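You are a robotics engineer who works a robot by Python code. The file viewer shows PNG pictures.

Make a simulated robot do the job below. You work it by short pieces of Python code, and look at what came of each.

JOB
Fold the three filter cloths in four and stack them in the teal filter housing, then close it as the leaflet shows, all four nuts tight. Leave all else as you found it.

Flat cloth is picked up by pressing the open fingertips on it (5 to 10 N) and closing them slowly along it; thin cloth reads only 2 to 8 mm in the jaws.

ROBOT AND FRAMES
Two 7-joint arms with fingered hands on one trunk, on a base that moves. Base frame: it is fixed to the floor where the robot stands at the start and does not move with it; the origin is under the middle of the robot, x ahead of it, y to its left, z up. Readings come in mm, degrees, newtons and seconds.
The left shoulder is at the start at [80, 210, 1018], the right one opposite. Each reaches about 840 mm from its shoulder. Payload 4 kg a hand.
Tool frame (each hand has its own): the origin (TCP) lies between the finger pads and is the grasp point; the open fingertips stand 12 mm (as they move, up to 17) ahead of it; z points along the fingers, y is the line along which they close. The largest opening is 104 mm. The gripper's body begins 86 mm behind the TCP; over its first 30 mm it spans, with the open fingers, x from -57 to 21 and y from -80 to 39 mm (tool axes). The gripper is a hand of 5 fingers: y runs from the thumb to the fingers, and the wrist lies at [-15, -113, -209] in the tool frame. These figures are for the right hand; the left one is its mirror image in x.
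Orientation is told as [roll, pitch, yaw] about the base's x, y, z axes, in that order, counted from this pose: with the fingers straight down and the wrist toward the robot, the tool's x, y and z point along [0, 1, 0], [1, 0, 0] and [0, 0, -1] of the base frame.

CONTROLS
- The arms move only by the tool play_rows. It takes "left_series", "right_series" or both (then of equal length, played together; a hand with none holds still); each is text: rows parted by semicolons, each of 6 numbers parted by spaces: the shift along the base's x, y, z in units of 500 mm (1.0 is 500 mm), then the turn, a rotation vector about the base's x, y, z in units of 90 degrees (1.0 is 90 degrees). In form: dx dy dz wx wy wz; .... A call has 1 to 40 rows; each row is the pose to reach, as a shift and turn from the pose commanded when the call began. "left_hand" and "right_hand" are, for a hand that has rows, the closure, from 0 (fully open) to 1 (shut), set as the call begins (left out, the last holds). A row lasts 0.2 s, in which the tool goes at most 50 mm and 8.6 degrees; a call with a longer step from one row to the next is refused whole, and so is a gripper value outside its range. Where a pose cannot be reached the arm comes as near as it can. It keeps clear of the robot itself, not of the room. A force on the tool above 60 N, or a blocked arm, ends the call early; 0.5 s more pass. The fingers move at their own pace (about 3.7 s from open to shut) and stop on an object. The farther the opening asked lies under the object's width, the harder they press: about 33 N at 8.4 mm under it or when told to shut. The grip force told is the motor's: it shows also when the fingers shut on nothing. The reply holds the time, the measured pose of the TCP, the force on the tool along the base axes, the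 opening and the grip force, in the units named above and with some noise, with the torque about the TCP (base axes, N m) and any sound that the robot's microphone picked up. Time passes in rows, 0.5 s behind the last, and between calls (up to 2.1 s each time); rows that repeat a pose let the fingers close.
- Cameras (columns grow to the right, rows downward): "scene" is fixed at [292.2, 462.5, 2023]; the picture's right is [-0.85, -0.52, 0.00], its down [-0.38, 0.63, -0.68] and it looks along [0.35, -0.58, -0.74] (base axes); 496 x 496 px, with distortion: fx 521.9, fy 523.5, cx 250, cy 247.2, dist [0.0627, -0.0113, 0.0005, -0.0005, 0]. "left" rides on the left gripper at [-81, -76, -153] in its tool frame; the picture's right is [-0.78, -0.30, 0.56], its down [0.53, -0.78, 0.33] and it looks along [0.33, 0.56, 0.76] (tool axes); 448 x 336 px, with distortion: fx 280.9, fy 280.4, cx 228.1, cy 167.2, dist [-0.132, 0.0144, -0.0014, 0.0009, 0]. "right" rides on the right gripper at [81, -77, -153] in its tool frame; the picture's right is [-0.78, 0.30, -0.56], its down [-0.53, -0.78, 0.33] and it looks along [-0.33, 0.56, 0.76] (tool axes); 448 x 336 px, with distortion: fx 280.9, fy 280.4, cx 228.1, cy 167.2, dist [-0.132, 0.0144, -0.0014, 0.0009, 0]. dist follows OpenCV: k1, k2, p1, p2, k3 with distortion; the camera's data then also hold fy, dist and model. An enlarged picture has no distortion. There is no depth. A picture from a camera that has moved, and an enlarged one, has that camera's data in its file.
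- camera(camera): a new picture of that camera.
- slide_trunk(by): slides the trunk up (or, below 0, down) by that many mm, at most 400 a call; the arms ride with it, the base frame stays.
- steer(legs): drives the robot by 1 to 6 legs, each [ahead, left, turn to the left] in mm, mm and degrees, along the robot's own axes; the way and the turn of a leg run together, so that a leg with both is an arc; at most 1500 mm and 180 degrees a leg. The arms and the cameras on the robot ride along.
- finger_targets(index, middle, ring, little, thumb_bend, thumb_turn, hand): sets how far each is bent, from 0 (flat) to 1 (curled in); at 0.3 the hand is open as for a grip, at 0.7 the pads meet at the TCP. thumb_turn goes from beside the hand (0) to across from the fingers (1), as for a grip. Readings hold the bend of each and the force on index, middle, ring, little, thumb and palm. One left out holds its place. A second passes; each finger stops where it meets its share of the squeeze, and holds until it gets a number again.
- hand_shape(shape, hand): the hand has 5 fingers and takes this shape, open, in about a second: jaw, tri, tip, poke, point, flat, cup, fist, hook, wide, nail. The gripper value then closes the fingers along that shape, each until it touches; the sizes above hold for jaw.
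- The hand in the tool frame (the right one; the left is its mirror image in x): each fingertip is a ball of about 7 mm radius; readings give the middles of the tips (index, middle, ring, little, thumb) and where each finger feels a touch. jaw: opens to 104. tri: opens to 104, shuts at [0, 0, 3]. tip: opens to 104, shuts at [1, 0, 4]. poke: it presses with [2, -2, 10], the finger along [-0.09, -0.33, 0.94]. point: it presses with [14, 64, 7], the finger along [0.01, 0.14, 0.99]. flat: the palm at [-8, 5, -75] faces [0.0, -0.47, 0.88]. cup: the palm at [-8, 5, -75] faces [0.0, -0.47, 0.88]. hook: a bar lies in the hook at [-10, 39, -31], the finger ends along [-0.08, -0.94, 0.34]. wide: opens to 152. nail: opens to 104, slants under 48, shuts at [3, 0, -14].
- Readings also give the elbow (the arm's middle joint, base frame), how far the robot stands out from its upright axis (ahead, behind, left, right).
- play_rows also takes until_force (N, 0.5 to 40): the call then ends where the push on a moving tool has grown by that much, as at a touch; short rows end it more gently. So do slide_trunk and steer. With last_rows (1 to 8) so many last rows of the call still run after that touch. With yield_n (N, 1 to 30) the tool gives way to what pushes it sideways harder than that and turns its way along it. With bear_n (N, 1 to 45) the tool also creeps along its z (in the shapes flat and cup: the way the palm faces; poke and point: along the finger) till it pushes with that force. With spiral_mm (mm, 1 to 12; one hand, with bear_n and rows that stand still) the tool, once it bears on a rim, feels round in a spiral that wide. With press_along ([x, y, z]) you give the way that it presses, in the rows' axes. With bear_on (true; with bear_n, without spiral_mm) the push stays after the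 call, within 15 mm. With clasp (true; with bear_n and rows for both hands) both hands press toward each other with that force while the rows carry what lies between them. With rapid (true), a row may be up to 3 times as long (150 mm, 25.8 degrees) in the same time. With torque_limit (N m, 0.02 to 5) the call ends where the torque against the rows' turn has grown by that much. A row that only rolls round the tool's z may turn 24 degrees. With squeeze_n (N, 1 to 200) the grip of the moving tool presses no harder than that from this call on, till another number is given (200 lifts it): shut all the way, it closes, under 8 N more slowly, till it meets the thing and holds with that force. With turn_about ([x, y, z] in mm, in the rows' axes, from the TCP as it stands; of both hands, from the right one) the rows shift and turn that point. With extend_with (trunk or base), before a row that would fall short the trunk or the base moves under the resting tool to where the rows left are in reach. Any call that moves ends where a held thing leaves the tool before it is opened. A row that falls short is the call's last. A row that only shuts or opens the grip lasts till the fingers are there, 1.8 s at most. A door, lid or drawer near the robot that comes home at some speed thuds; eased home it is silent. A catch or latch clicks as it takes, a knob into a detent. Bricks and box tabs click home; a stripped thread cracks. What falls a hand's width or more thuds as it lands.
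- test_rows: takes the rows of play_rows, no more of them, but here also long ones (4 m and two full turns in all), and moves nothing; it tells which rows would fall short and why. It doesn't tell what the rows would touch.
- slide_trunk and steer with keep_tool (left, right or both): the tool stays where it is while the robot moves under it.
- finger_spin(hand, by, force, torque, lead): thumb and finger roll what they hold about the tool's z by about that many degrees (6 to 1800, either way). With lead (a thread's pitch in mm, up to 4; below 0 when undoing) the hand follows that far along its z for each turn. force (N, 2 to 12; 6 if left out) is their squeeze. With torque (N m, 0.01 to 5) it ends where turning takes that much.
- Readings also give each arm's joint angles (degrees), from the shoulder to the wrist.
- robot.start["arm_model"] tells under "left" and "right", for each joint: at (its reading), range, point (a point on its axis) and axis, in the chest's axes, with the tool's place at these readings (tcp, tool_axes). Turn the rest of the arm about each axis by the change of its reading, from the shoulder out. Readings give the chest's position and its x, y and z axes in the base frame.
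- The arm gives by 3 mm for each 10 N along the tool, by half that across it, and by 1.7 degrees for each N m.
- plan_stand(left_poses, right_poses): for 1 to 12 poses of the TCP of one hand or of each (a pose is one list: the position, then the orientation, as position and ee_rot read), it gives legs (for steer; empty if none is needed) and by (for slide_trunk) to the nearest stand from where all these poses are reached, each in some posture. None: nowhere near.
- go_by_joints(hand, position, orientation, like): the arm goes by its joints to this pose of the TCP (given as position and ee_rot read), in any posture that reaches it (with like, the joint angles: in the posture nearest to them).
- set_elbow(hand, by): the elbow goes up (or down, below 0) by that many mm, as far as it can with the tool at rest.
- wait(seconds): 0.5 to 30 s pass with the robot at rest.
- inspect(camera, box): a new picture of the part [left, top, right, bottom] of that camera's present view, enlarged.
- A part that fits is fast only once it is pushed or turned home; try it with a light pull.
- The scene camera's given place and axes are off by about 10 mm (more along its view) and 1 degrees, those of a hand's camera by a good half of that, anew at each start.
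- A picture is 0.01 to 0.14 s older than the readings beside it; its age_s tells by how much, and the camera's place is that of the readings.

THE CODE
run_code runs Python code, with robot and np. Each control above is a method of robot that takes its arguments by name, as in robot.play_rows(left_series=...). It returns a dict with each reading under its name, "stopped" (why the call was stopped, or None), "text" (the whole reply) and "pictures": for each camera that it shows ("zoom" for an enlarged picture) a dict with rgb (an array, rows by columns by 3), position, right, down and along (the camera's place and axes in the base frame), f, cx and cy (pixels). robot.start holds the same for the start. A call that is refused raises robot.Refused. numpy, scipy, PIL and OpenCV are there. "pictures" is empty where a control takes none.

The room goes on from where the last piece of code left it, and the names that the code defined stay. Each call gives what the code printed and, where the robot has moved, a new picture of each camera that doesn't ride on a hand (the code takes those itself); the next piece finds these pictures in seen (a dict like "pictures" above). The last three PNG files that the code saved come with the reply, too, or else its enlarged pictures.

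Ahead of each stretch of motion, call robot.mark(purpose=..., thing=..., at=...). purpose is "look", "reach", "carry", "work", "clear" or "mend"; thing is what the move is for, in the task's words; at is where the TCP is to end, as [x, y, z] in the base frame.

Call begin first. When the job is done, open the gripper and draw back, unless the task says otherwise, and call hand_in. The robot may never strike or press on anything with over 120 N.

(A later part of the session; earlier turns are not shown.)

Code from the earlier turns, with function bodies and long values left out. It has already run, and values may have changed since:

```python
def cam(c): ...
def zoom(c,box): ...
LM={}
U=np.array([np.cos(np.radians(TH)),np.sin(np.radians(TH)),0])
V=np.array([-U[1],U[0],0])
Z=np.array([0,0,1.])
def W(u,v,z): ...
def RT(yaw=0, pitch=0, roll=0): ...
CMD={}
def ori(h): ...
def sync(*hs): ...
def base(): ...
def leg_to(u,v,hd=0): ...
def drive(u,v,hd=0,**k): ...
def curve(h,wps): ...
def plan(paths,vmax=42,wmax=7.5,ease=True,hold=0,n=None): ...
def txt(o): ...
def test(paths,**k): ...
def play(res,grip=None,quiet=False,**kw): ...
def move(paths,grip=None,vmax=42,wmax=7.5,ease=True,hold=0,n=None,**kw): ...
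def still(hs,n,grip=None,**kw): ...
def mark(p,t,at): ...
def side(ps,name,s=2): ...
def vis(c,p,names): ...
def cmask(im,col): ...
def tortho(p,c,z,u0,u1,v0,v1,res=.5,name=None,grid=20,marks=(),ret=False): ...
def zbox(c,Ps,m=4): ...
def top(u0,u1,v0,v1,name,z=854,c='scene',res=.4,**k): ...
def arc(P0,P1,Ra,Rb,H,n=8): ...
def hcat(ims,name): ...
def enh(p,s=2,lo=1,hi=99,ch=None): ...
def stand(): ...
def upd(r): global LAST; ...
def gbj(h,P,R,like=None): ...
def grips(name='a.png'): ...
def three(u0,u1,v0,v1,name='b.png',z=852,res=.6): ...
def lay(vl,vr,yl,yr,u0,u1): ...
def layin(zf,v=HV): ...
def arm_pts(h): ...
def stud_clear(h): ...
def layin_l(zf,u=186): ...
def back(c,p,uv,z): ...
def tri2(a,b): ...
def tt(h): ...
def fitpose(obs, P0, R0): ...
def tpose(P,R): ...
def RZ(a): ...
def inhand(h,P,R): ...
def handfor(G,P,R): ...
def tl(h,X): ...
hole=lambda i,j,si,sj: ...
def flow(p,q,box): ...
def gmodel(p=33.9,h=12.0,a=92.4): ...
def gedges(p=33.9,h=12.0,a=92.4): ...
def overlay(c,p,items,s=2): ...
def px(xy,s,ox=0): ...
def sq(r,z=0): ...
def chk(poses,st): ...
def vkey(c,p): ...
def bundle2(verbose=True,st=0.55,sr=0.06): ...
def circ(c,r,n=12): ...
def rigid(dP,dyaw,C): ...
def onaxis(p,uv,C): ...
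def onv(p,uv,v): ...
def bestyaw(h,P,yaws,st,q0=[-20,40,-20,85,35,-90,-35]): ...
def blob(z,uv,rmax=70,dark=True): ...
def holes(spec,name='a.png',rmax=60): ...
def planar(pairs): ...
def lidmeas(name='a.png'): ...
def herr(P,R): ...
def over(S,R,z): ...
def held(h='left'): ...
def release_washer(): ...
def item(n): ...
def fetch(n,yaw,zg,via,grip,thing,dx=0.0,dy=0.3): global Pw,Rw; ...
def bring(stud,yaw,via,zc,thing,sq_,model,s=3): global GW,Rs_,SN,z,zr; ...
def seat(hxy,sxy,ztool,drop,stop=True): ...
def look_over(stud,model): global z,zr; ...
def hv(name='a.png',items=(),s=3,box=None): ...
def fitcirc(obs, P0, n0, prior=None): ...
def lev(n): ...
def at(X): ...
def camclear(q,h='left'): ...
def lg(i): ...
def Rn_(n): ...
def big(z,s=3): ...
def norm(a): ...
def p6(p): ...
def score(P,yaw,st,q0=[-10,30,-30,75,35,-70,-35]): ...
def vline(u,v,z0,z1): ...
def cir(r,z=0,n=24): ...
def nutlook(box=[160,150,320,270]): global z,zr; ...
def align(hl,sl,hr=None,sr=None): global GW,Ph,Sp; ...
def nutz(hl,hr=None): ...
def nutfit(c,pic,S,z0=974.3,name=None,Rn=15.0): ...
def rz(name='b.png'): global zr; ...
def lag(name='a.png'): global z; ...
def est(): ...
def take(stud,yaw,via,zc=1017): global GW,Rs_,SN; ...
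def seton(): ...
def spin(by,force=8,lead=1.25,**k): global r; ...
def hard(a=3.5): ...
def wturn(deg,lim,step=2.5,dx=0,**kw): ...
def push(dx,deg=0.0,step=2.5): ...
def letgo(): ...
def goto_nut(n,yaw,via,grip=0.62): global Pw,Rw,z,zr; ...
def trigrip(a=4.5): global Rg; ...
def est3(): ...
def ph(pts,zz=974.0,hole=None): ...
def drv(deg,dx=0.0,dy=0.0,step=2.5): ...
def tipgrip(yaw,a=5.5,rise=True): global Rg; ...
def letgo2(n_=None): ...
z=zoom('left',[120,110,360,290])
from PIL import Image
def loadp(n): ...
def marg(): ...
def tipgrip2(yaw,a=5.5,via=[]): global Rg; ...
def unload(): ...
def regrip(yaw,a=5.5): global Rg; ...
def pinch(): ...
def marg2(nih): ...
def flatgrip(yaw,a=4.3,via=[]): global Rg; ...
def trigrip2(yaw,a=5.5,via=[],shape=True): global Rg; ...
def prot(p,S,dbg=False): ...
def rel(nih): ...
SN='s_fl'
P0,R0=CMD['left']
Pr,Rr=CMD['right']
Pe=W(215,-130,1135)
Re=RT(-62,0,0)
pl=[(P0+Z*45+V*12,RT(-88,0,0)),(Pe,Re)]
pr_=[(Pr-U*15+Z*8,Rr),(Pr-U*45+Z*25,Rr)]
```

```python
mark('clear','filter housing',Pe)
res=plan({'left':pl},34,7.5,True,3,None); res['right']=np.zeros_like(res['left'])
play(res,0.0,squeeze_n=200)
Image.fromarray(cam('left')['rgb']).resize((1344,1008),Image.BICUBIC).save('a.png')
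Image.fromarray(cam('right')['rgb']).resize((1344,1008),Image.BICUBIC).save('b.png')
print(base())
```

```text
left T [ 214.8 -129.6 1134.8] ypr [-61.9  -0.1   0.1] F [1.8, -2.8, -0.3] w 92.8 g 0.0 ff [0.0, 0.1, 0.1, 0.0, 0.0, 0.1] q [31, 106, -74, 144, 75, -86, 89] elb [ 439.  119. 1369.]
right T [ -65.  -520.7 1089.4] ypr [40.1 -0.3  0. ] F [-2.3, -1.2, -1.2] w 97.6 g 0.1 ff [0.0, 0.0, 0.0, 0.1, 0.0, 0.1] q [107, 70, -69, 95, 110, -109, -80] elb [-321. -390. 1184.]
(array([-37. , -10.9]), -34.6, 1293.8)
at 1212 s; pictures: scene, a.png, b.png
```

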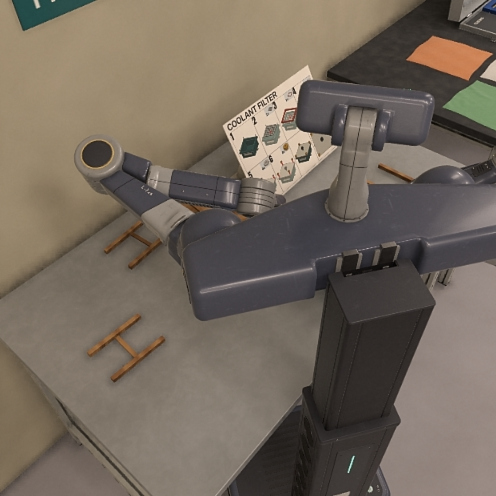

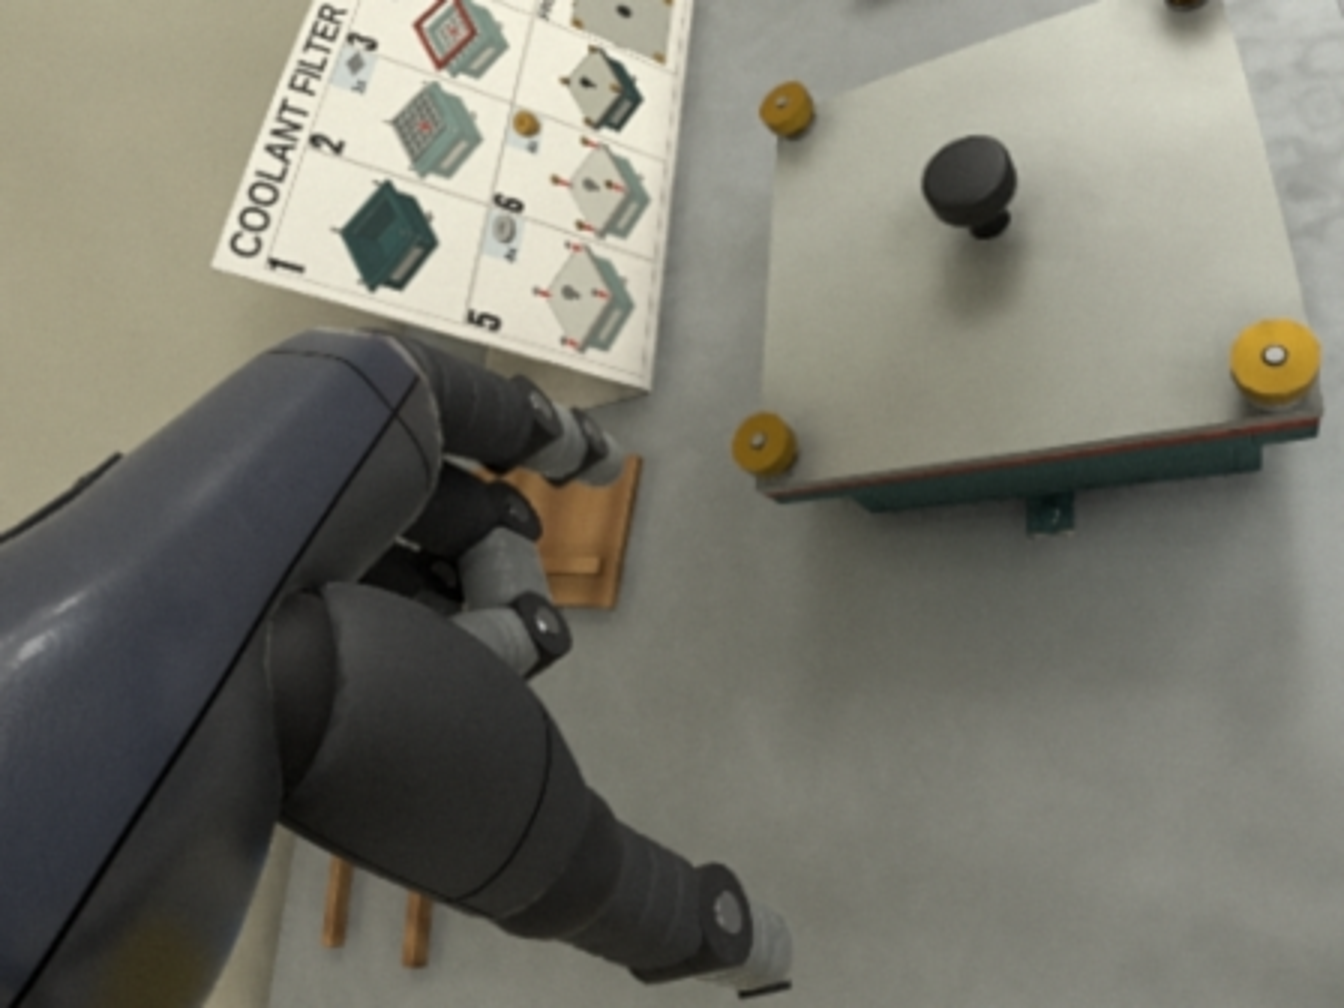

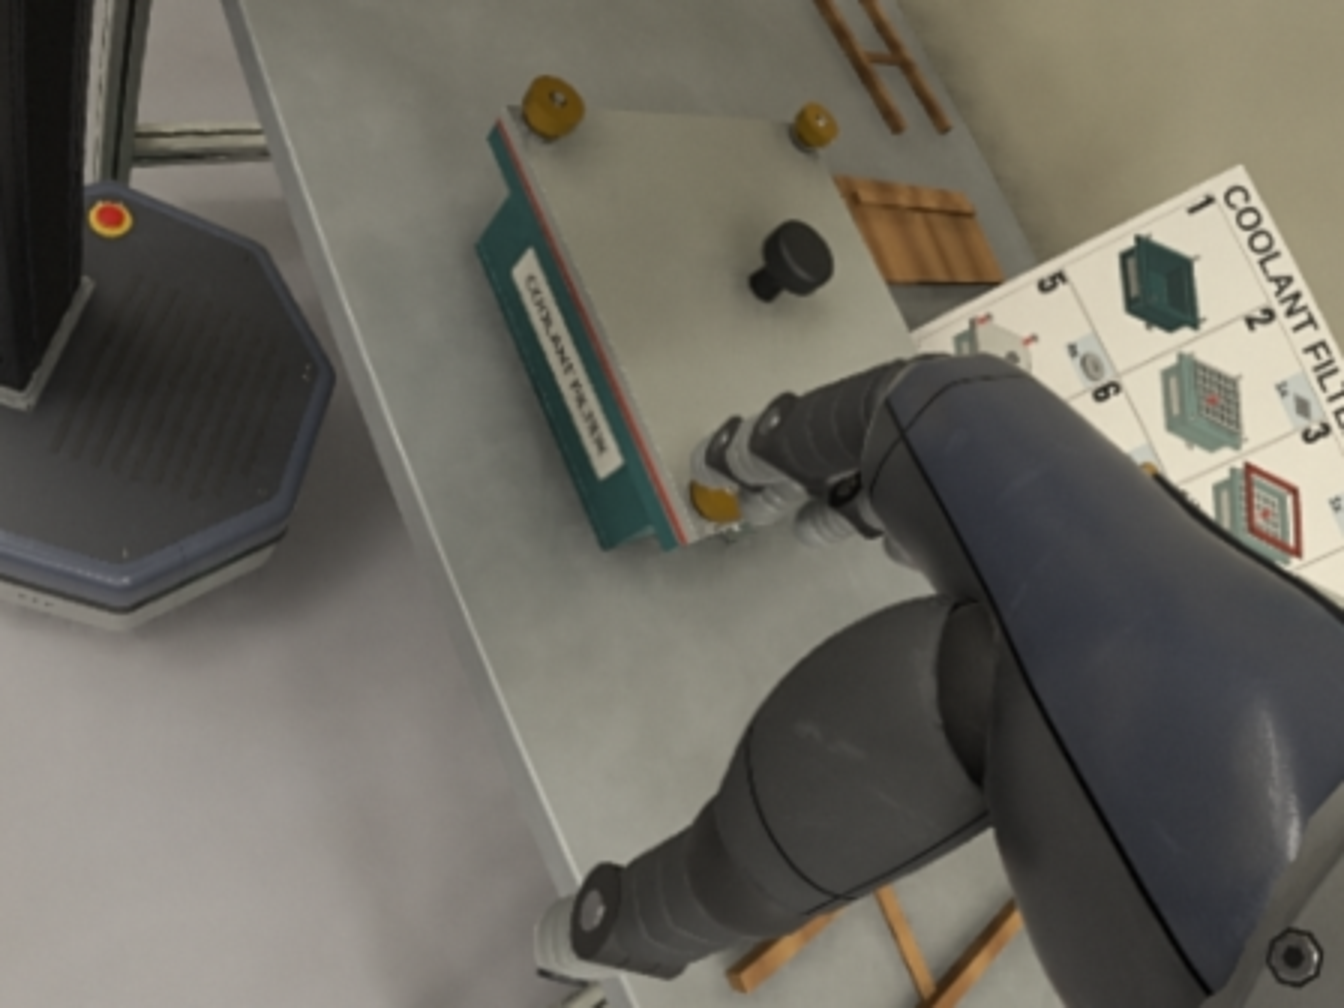

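```python
s0=robot.start['pictures']['scene']['rgb']; s1=cam('scene')['rgb']
Image.fromarray(np.hstack([s0,s1])).resize((1984,992),Image.BICUBIC).save('a.png')
Image.fromarray(((s0.astype(float)+s1)/2).astype(np.uint8)).resize((992,992),Image.BICUBIC).save('b.png')
Image.fromarray(zoom('right',[140,10,300,200])['rgb']).resize((840,1000),Image.BICUBIC).save('c.png')
```

```text
at 1215 s; pictures: a.png, b.png, c.png
```

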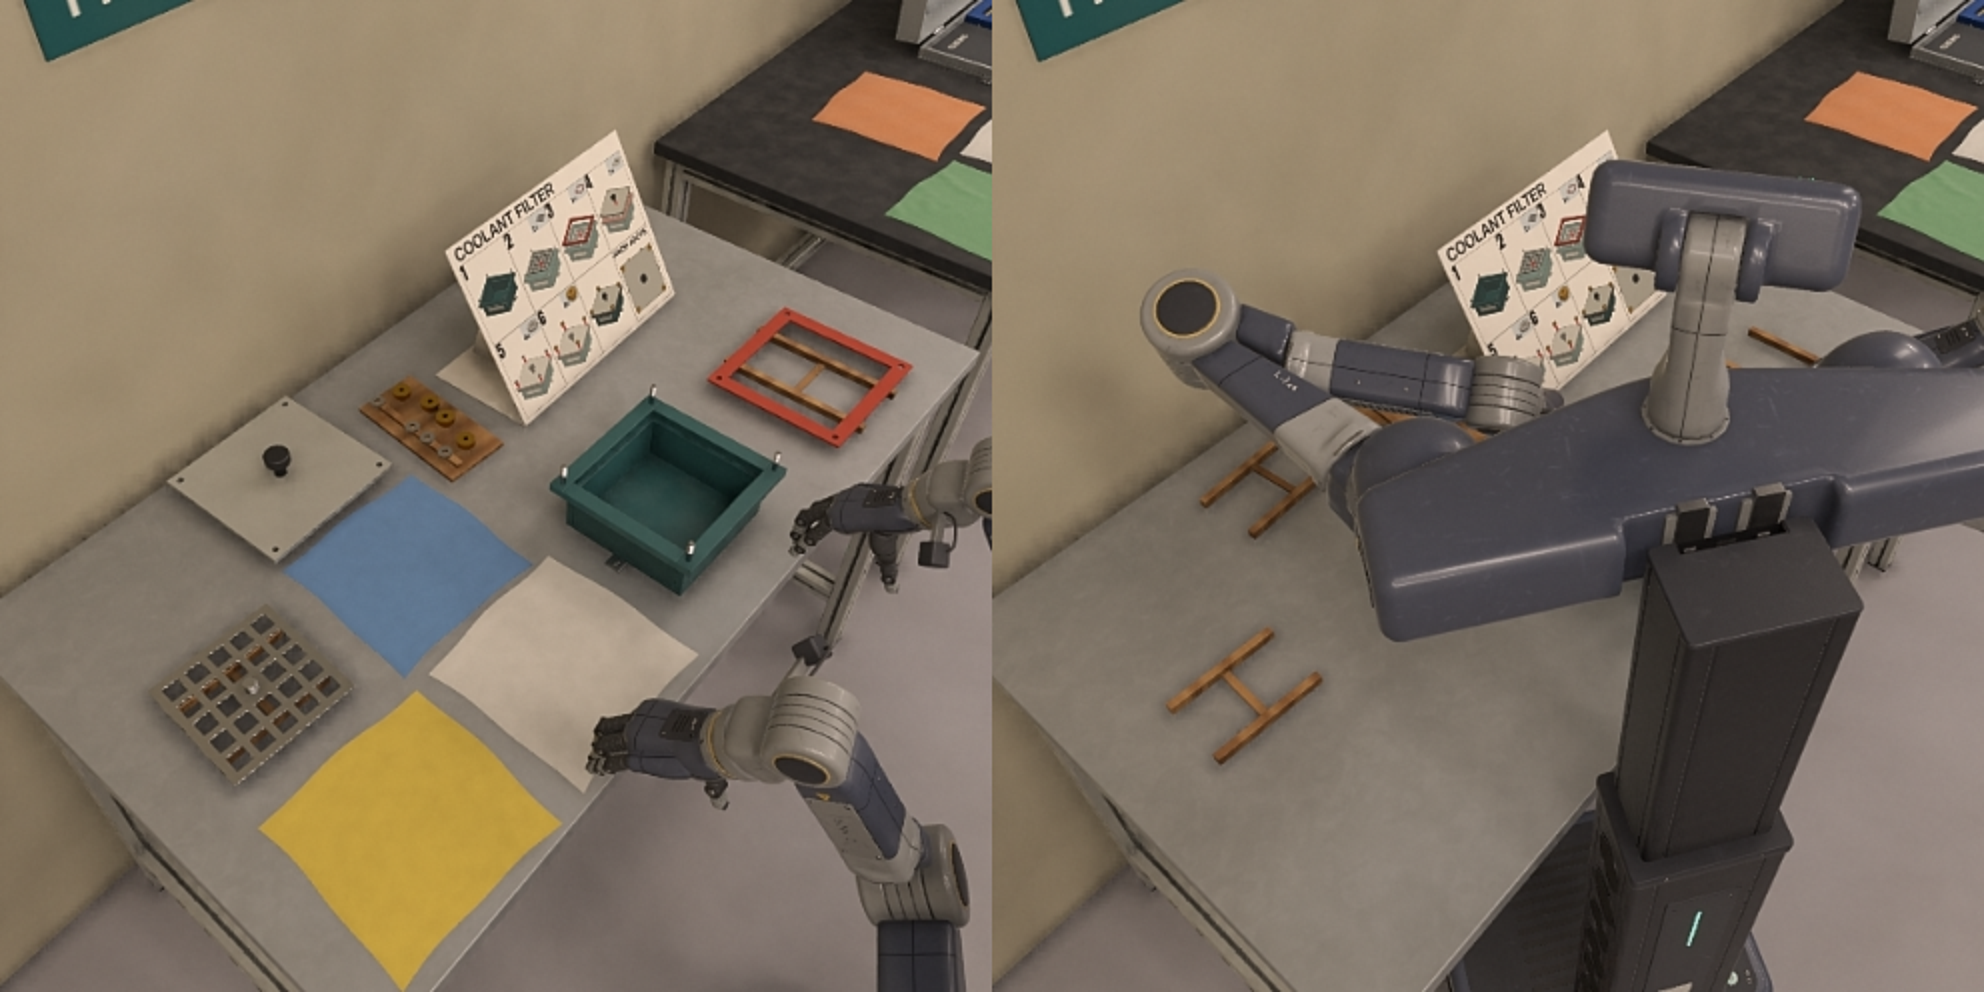

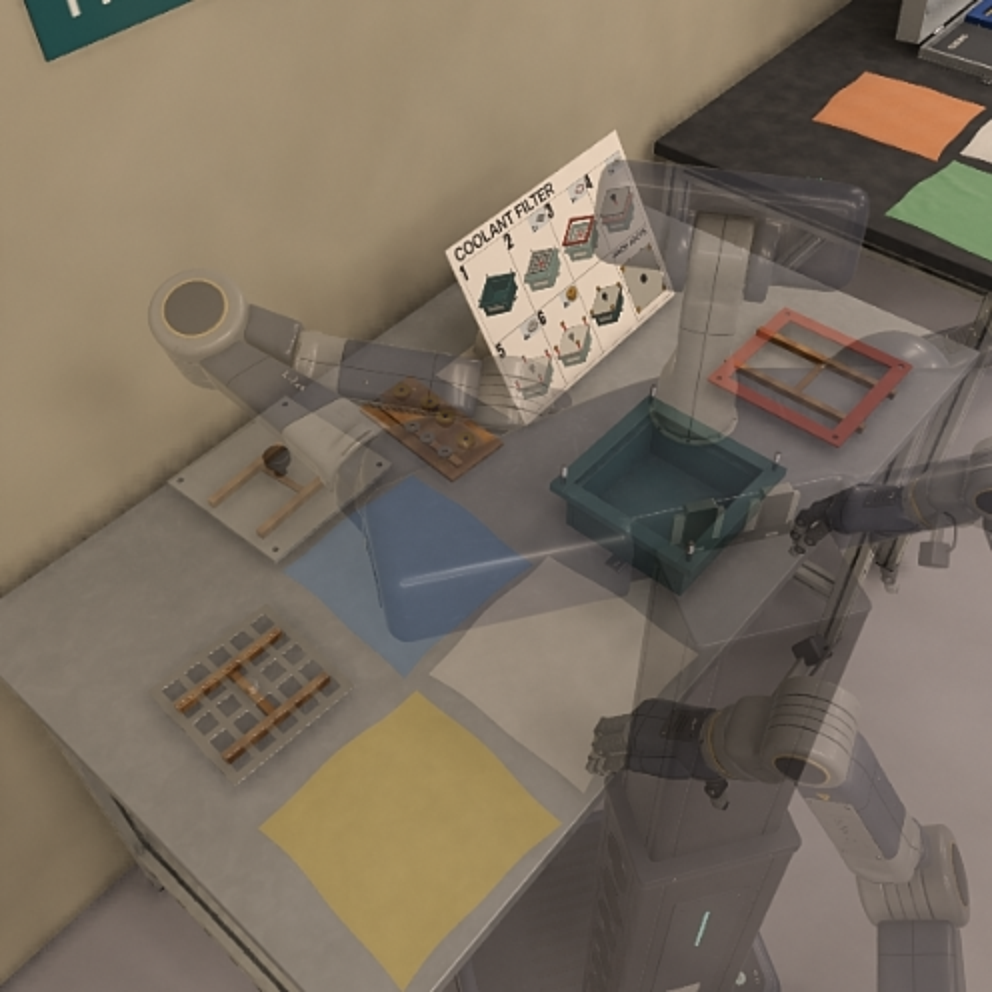

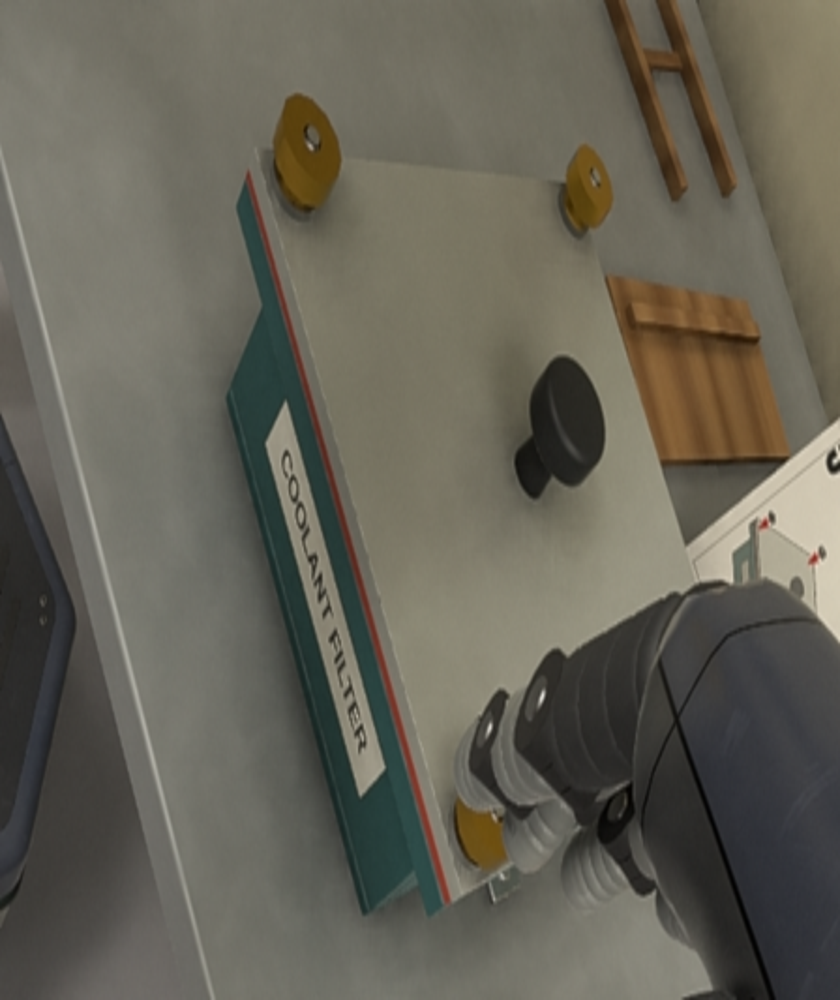

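Request:
hand_in()

```text
Handed in.
```

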